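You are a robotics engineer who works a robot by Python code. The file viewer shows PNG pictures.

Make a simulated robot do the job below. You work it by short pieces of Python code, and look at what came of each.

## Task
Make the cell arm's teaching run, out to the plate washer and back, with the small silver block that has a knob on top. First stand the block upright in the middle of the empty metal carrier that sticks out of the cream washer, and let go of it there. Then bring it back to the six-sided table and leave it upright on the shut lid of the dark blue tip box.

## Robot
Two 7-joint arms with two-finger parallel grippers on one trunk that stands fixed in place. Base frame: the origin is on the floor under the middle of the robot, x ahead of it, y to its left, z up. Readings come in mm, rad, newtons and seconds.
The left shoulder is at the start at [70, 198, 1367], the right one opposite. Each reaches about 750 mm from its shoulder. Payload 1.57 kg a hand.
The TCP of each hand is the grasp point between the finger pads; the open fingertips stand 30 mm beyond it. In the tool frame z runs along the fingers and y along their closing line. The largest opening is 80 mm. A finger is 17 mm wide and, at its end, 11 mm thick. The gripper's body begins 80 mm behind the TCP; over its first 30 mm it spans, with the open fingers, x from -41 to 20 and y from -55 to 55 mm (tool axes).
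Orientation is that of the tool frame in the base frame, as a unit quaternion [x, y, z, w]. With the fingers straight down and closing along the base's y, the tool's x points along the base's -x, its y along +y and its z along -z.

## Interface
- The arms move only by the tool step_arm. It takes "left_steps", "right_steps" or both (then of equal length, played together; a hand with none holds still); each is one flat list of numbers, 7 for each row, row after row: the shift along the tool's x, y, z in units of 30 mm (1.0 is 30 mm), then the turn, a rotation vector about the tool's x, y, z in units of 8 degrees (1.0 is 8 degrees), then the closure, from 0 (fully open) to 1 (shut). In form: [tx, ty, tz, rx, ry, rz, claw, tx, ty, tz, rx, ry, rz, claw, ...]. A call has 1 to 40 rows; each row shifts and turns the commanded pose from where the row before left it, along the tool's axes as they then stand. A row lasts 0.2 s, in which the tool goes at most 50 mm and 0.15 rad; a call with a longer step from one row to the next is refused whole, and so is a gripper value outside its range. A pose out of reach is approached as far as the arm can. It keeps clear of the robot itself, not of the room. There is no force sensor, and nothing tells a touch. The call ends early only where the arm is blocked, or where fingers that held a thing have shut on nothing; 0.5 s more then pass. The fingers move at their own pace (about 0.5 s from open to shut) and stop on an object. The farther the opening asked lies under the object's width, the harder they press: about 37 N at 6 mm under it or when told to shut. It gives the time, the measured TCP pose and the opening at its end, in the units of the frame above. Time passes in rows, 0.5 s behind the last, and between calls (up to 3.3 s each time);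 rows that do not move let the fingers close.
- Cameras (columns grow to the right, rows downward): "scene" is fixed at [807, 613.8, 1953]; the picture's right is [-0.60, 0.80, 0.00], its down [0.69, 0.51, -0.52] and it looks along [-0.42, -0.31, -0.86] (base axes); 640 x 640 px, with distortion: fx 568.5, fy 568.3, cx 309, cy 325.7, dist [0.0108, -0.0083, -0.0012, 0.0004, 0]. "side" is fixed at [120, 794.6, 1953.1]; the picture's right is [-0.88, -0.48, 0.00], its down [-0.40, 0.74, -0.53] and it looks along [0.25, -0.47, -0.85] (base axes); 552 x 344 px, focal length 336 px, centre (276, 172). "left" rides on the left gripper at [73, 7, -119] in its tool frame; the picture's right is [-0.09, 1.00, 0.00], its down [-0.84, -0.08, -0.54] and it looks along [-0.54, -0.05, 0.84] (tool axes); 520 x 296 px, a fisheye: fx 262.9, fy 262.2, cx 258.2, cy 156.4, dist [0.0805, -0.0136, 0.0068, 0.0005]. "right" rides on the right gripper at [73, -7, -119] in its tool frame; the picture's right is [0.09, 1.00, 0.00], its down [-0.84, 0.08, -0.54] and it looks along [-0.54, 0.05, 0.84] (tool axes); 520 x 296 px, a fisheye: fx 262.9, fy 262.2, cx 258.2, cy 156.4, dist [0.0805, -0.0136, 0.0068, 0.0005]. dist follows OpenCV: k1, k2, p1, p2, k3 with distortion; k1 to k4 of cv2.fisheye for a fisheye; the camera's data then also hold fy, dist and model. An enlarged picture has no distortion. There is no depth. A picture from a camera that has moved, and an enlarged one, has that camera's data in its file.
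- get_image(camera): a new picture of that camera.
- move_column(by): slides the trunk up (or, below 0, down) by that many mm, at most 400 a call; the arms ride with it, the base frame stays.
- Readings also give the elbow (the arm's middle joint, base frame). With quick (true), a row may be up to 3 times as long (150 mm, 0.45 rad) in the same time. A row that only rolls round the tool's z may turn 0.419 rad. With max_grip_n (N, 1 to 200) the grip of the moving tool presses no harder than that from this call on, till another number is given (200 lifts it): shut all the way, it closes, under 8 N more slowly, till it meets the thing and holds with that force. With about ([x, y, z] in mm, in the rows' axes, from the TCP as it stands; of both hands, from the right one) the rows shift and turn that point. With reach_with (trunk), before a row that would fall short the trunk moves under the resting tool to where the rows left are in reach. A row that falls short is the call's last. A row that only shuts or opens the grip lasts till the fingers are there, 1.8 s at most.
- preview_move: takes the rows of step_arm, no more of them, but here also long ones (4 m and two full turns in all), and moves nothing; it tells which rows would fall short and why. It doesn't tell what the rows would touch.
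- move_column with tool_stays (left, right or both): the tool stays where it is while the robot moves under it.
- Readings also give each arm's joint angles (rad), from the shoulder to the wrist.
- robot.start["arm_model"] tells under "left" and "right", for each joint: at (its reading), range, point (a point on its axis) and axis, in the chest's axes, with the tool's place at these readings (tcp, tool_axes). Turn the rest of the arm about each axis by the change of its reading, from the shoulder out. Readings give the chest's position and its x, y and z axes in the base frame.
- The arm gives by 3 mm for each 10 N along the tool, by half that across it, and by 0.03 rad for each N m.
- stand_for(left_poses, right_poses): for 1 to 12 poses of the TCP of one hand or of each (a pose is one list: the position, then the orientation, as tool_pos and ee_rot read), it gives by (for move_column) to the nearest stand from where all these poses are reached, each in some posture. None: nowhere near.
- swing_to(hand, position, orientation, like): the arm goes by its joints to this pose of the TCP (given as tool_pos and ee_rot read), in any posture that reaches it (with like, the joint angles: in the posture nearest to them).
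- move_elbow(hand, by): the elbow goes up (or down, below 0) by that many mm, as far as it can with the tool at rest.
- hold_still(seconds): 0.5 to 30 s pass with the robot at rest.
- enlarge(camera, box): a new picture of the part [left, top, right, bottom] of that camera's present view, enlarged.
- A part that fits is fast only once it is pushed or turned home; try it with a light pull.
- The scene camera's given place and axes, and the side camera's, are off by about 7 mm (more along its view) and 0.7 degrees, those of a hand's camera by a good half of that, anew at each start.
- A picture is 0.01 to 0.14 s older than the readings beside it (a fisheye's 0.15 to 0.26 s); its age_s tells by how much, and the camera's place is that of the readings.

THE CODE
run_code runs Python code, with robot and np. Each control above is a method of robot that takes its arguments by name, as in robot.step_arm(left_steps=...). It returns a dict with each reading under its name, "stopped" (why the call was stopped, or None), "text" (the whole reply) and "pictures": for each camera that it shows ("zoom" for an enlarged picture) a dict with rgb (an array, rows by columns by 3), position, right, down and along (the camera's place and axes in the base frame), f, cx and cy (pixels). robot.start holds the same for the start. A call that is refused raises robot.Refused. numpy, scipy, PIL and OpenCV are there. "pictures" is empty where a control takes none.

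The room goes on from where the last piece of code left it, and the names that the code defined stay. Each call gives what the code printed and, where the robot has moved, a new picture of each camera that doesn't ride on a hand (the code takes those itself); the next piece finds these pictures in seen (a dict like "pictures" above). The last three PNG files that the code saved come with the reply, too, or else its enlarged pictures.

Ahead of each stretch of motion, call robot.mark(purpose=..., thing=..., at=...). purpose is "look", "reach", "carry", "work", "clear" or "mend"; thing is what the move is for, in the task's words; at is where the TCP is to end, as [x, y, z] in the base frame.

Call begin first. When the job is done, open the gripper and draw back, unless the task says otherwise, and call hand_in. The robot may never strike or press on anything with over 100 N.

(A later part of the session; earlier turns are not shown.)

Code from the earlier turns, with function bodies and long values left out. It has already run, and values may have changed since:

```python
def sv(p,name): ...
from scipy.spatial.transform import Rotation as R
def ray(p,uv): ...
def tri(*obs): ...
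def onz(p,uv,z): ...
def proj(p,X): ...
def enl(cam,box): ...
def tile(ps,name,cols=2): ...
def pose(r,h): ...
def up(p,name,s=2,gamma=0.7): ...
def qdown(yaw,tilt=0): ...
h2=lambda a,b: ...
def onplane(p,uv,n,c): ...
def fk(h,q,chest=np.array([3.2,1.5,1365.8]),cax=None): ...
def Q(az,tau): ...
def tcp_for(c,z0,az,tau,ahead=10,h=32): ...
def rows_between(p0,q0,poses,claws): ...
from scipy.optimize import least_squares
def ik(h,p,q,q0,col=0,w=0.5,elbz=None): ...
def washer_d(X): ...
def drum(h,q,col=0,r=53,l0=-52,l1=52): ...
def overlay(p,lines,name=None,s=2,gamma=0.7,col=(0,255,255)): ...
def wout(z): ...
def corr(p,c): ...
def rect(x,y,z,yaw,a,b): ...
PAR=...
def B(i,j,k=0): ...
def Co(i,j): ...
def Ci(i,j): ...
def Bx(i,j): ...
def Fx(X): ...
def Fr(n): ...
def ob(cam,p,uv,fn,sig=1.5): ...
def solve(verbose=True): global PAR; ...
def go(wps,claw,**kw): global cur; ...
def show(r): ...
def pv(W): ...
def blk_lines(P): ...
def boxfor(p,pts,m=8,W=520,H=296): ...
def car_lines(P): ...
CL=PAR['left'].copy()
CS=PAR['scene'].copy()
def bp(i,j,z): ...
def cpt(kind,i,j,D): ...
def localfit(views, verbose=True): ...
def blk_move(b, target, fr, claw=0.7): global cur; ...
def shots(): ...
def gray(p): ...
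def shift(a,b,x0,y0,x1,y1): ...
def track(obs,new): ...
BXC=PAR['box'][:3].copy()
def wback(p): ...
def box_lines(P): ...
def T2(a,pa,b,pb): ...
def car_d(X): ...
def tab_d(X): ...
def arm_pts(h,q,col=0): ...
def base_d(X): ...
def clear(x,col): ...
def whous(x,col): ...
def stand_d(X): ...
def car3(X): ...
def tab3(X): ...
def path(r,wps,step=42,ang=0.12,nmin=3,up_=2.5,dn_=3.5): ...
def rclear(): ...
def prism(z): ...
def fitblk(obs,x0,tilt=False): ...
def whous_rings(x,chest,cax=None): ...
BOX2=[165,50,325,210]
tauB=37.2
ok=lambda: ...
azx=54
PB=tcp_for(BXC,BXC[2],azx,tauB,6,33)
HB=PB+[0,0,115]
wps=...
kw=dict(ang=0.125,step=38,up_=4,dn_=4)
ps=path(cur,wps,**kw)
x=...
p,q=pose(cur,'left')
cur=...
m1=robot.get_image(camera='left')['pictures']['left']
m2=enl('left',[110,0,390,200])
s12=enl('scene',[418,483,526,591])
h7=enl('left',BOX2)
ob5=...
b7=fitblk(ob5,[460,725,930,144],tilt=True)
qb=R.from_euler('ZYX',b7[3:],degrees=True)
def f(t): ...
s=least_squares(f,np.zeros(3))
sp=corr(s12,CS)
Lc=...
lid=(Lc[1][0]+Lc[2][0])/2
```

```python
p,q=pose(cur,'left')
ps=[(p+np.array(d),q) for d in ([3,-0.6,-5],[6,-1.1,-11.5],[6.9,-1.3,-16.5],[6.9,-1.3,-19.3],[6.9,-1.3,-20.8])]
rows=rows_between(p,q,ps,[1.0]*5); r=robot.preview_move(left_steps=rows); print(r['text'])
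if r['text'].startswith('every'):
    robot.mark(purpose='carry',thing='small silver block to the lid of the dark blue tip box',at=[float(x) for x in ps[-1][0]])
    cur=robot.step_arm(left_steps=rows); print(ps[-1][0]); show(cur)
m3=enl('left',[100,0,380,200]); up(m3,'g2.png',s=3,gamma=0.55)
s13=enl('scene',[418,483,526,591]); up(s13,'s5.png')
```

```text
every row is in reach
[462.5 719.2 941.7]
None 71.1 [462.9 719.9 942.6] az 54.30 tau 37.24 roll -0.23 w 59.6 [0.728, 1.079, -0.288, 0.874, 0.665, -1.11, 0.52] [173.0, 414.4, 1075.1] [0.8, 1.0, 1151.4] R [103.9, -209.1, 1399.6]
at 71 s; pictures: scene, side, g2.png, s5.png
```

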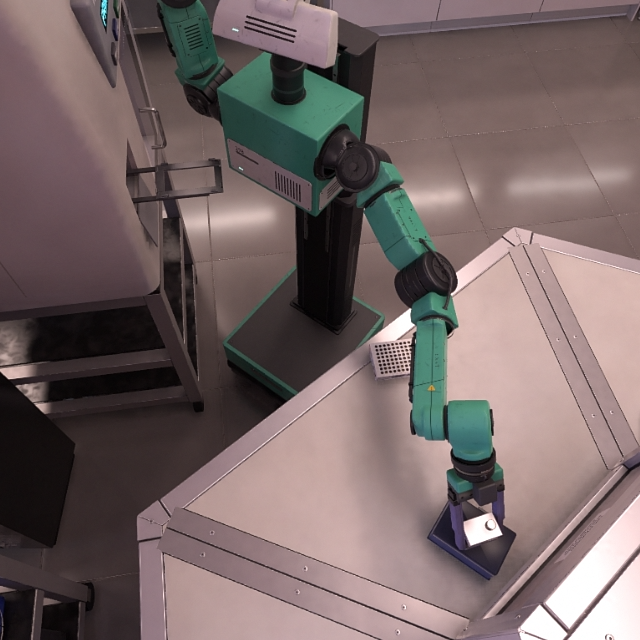

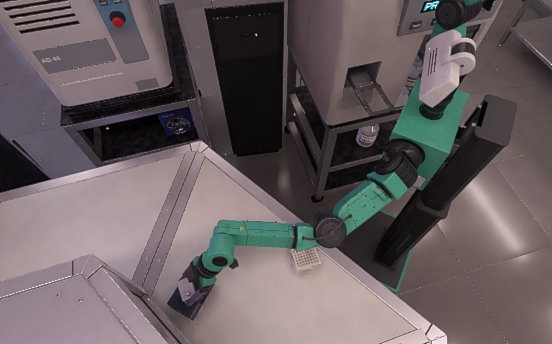

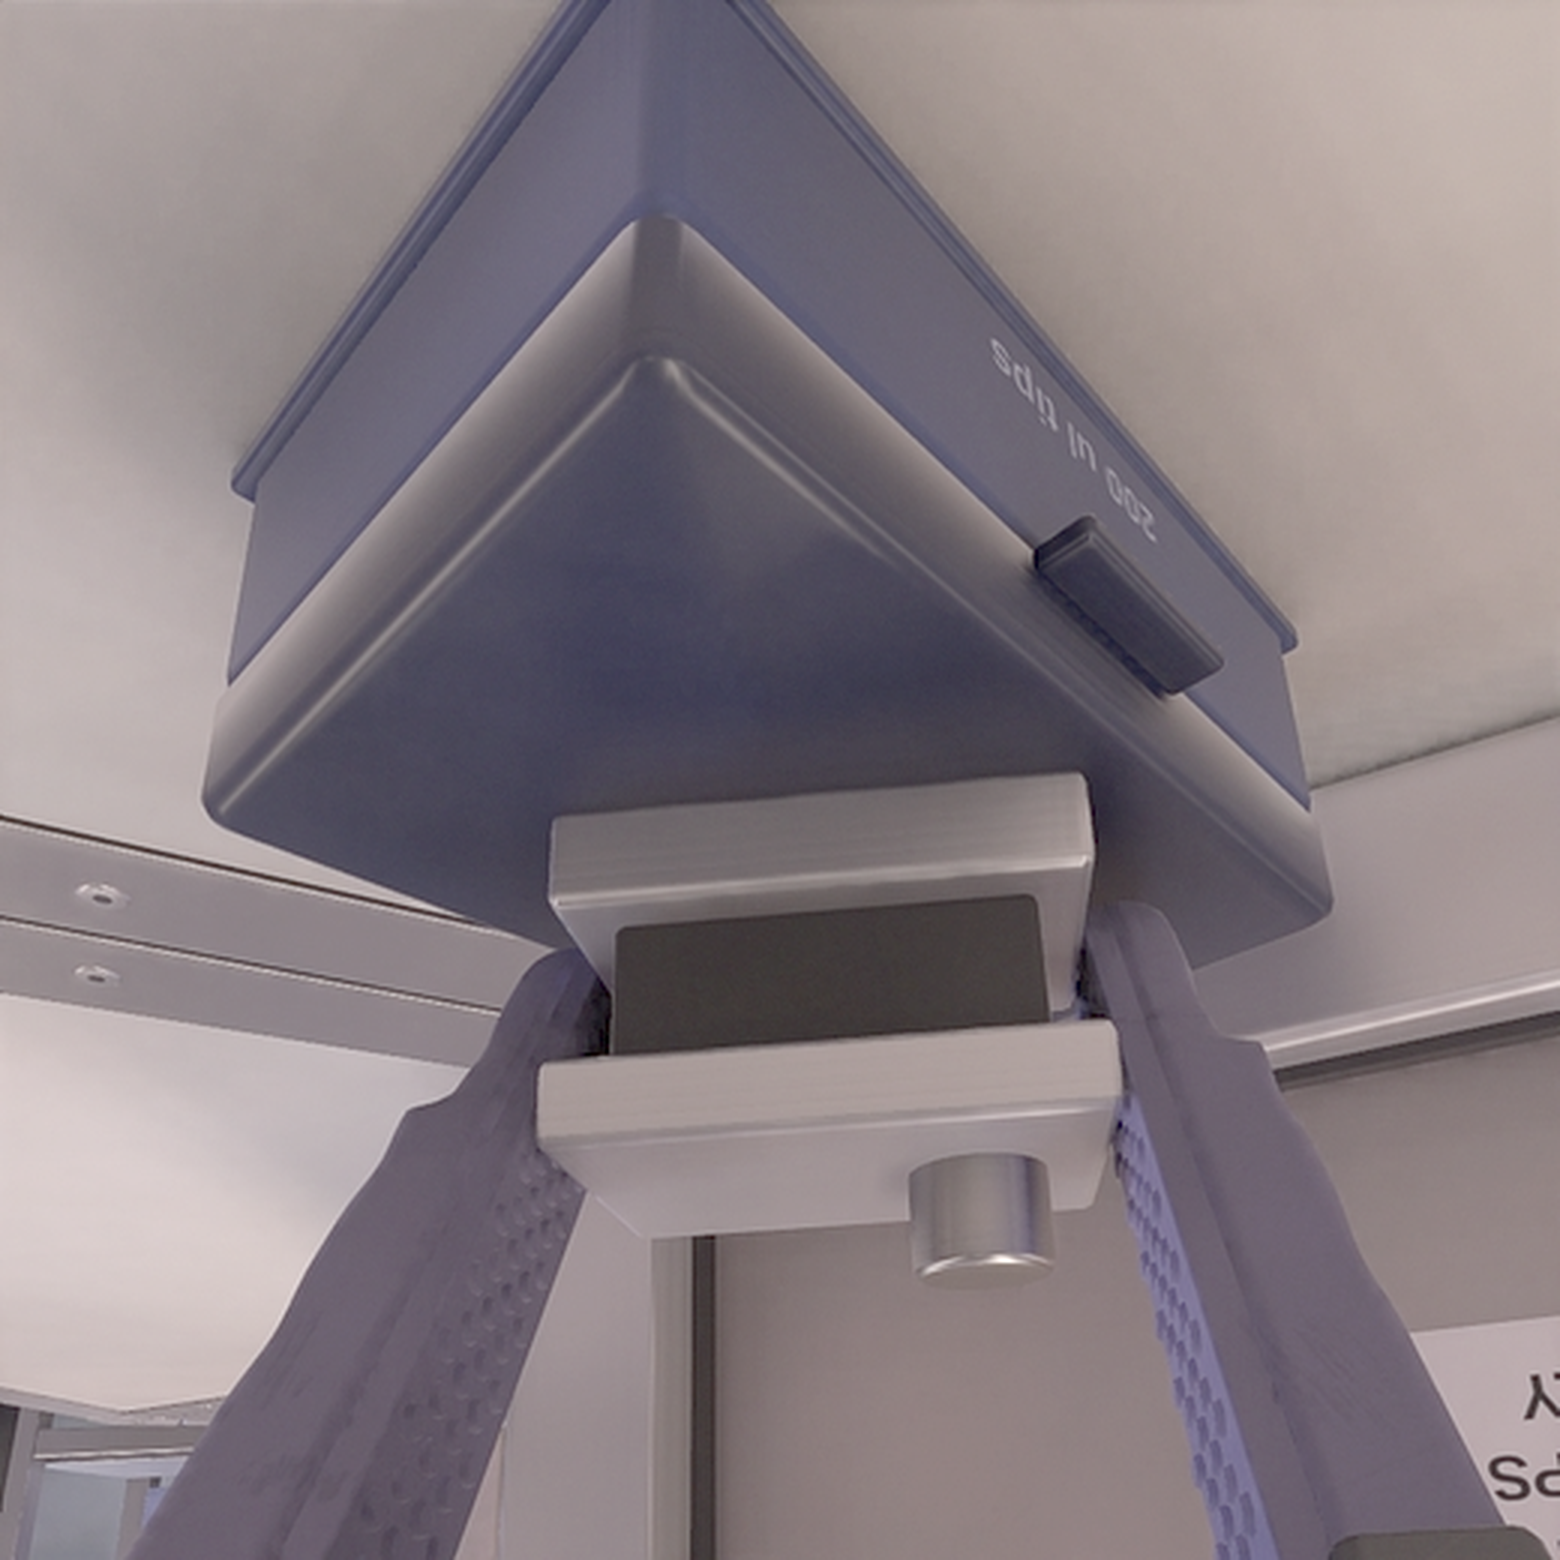

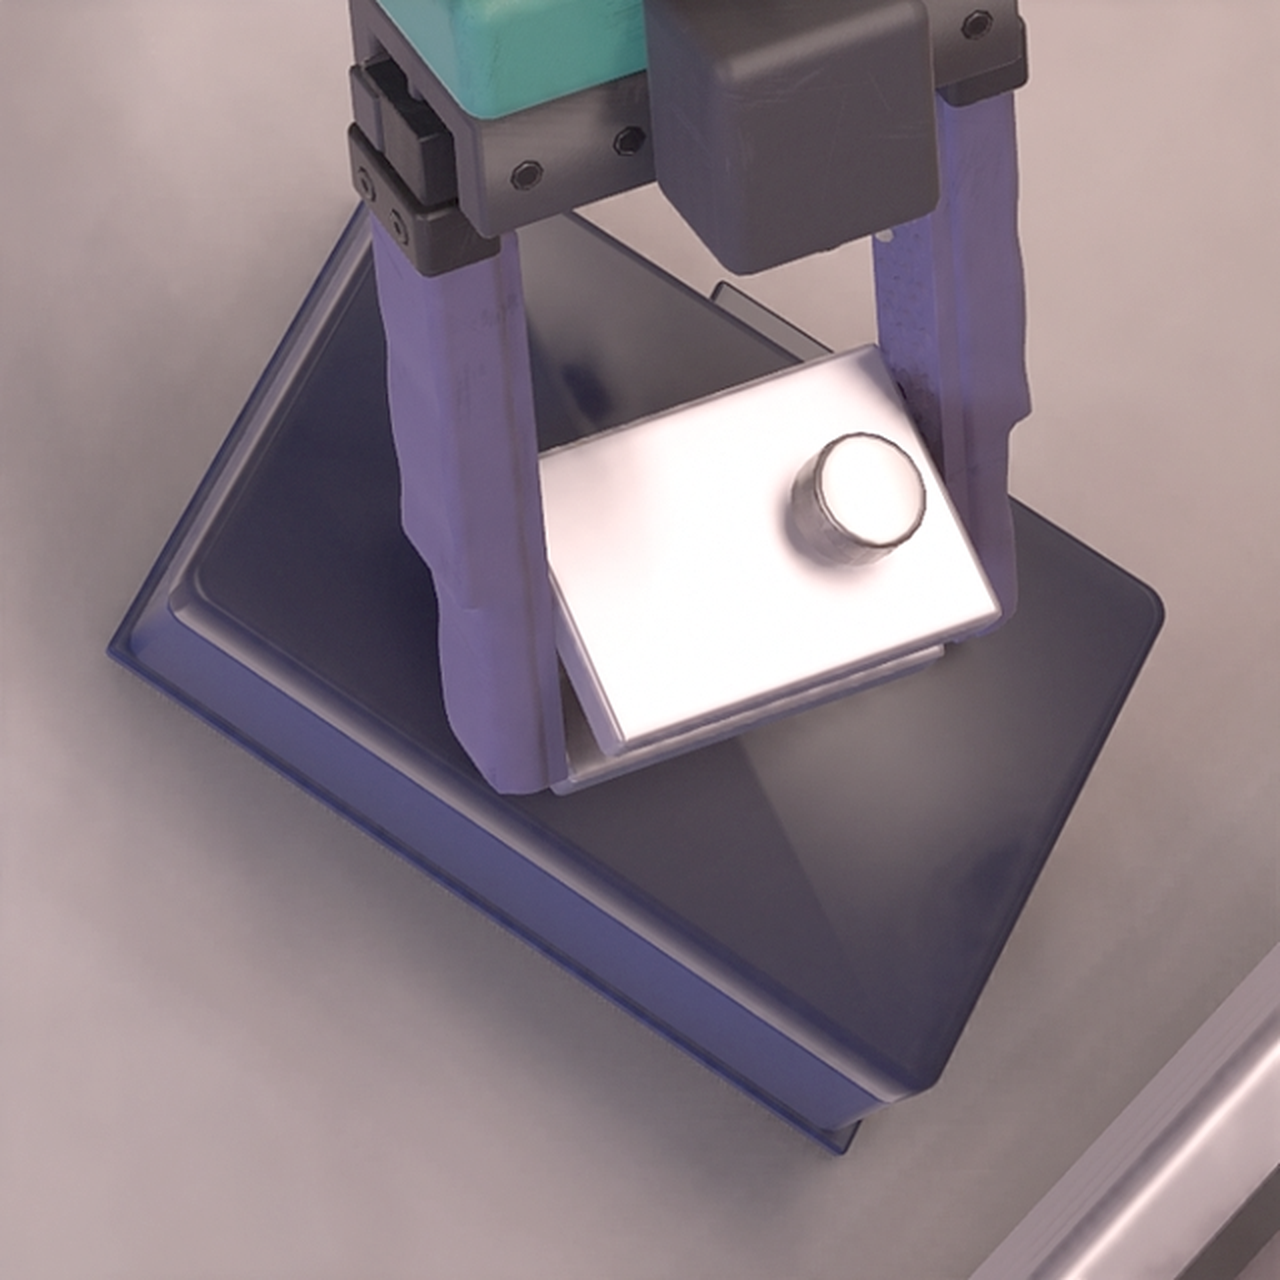

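```python
p,q=pose(cur,'left'); bk=-np.array([np.cos(np.radians(54.3)),np.sin(np.radians(54.3)),0]); ez=np.array([0,0,1.])
seq=[(0,0,0.2),(0,2,0.0),(3,10,0),(14,28,0),(34,56,0),(58,86,0),(76,108,0),(84,118,0)]
ps=[(p+a*bk+b*ez,q) for a,b,c in seq]; rows=rows_between(p,q,ps,[c for a,b,c in seq])
rows[:6]=[0]*6
r=robot.preview_move(left_steps=rows); print(r['text'])
if r['text'].startswith('every'):
    robot.mark(purpose='clear',thing='small silver block on the tip box lid',at=[float(x) for x in ps[-1][0]])
    cur=robot.step_arm(left_steps=rows); show(cur)
s14=enl('scene',[418,483,526,591]); up(s14,'s5.png')
s15=enl('side',[142,262,238,324]); up(s15,'n2.png')
up(robot.get_image(camera='left')['pictures']['left'],'g1.png')
```

```text
every row is in reach
None 73.6 [ 413.9  651.2 1059.9] az 54.31 tau 37.14 roll -0.18 w 79.7 [0.164, 1.215, 0.361, 1.574, 0.716, -1.587, 0.691] [105.6, 435.1, 1076.9] [1.9, 2.5, 1151.6] R [103.9, -209.1, 1399.6]
at 74 s; pictures: scene, side, s5.png, n2.png, g1.png
```

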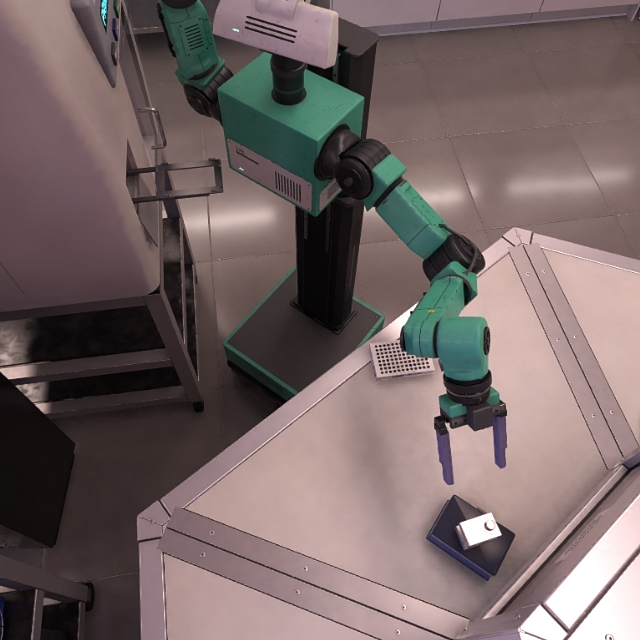

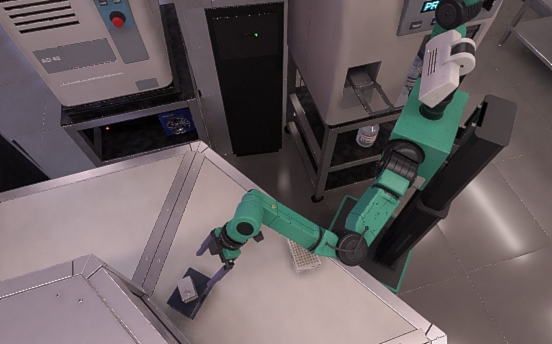

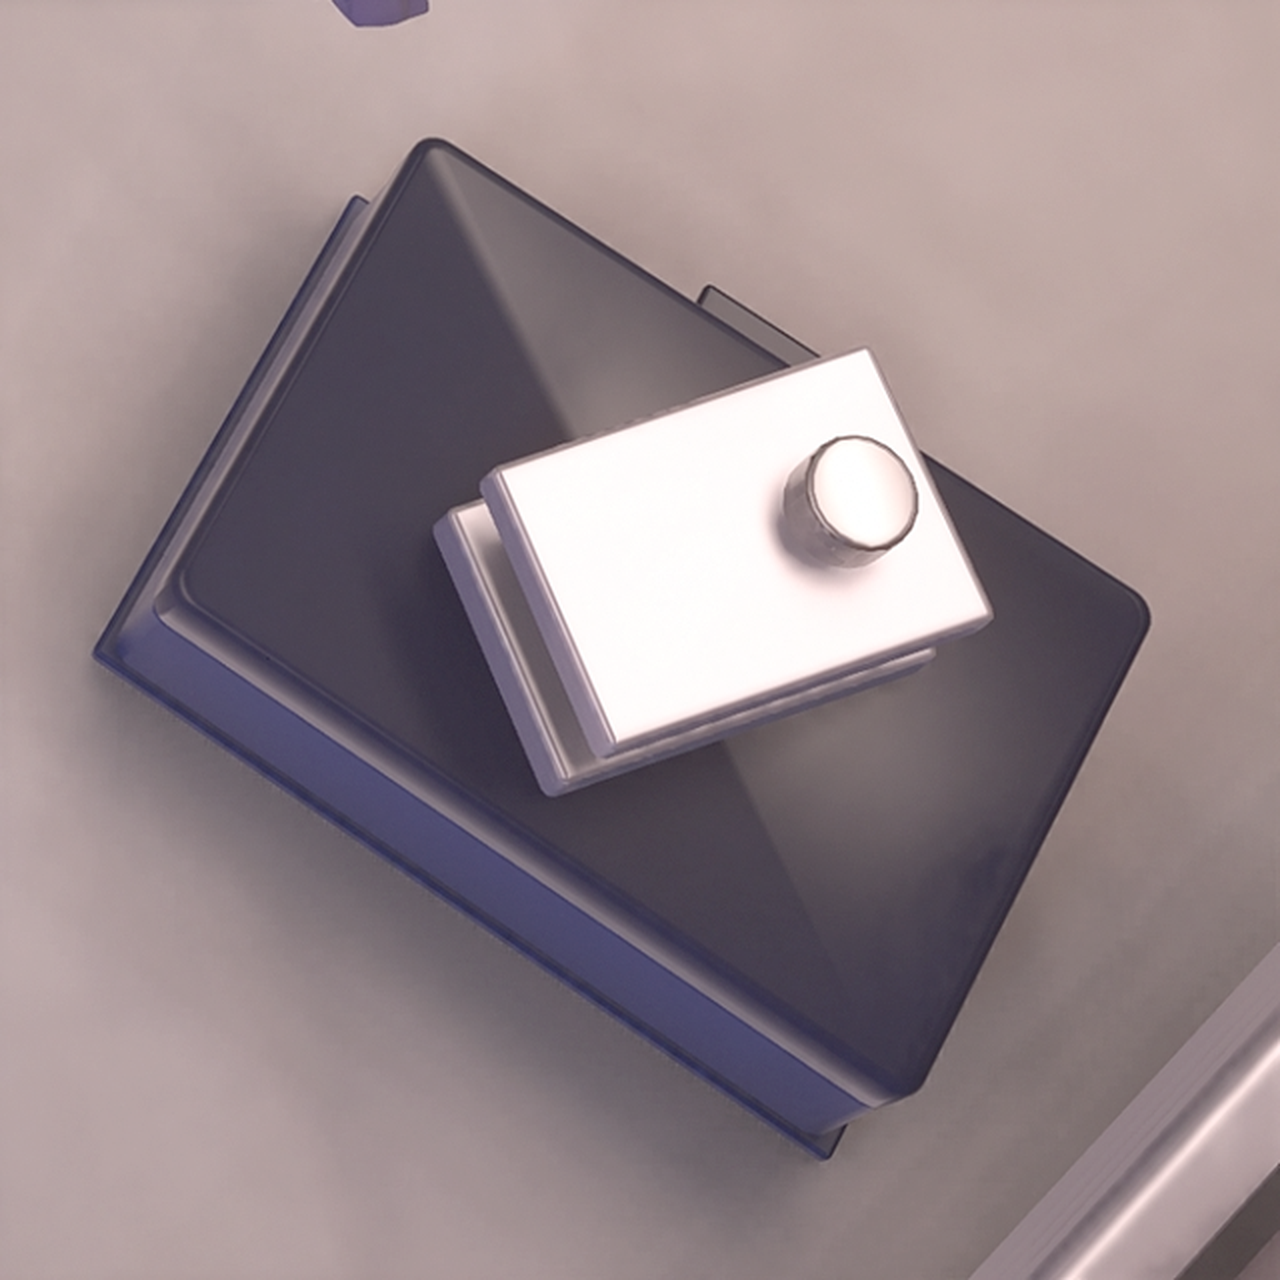

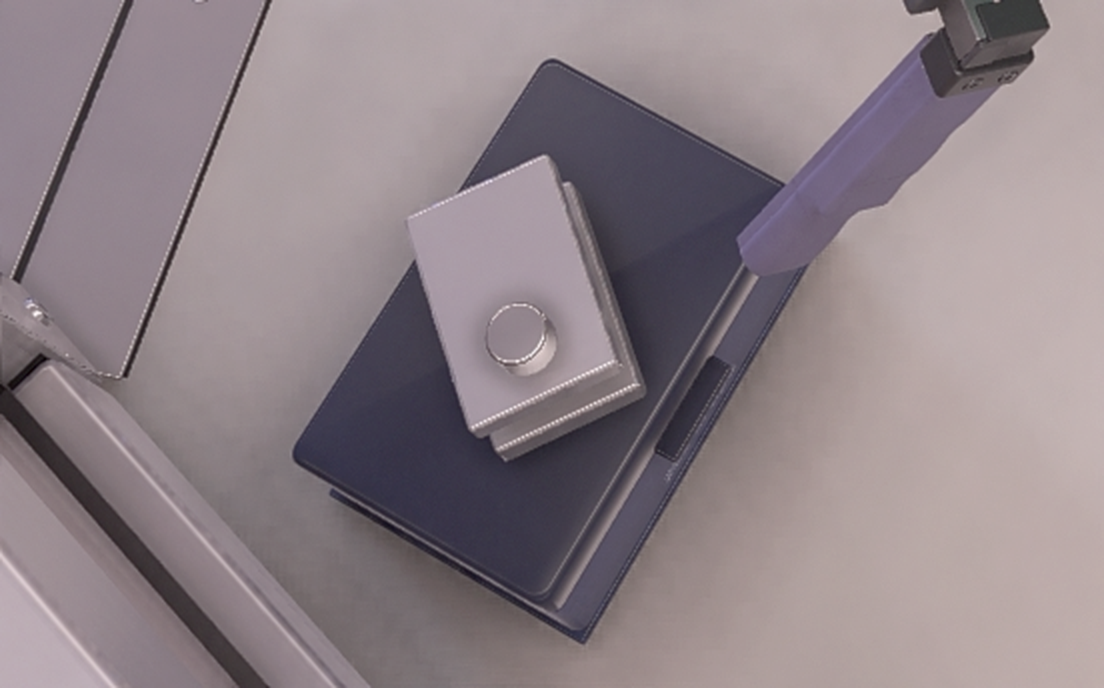

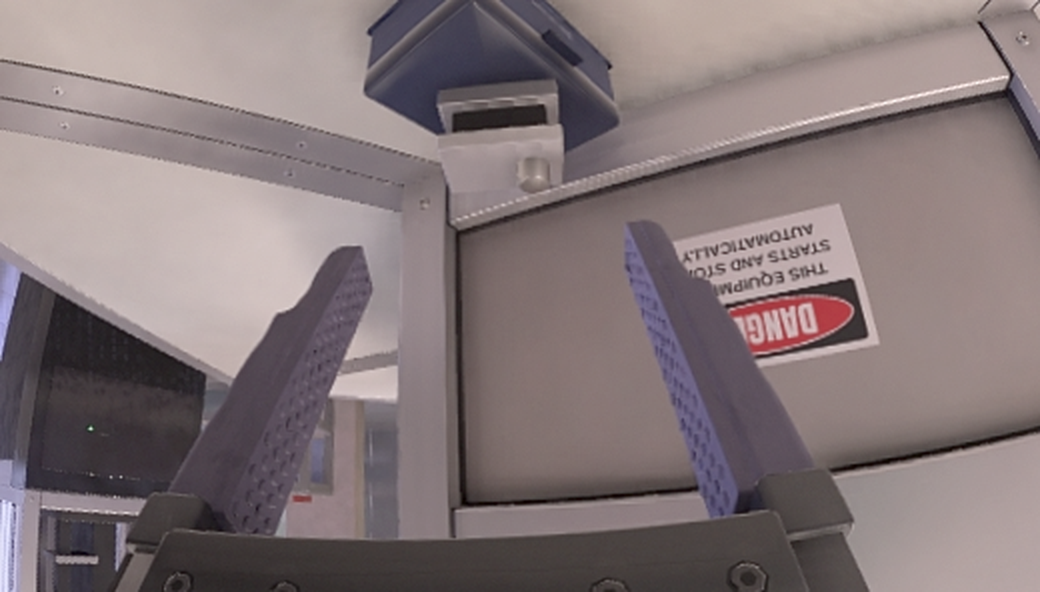

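Request:
hand_in()

```text
Handed in.
```

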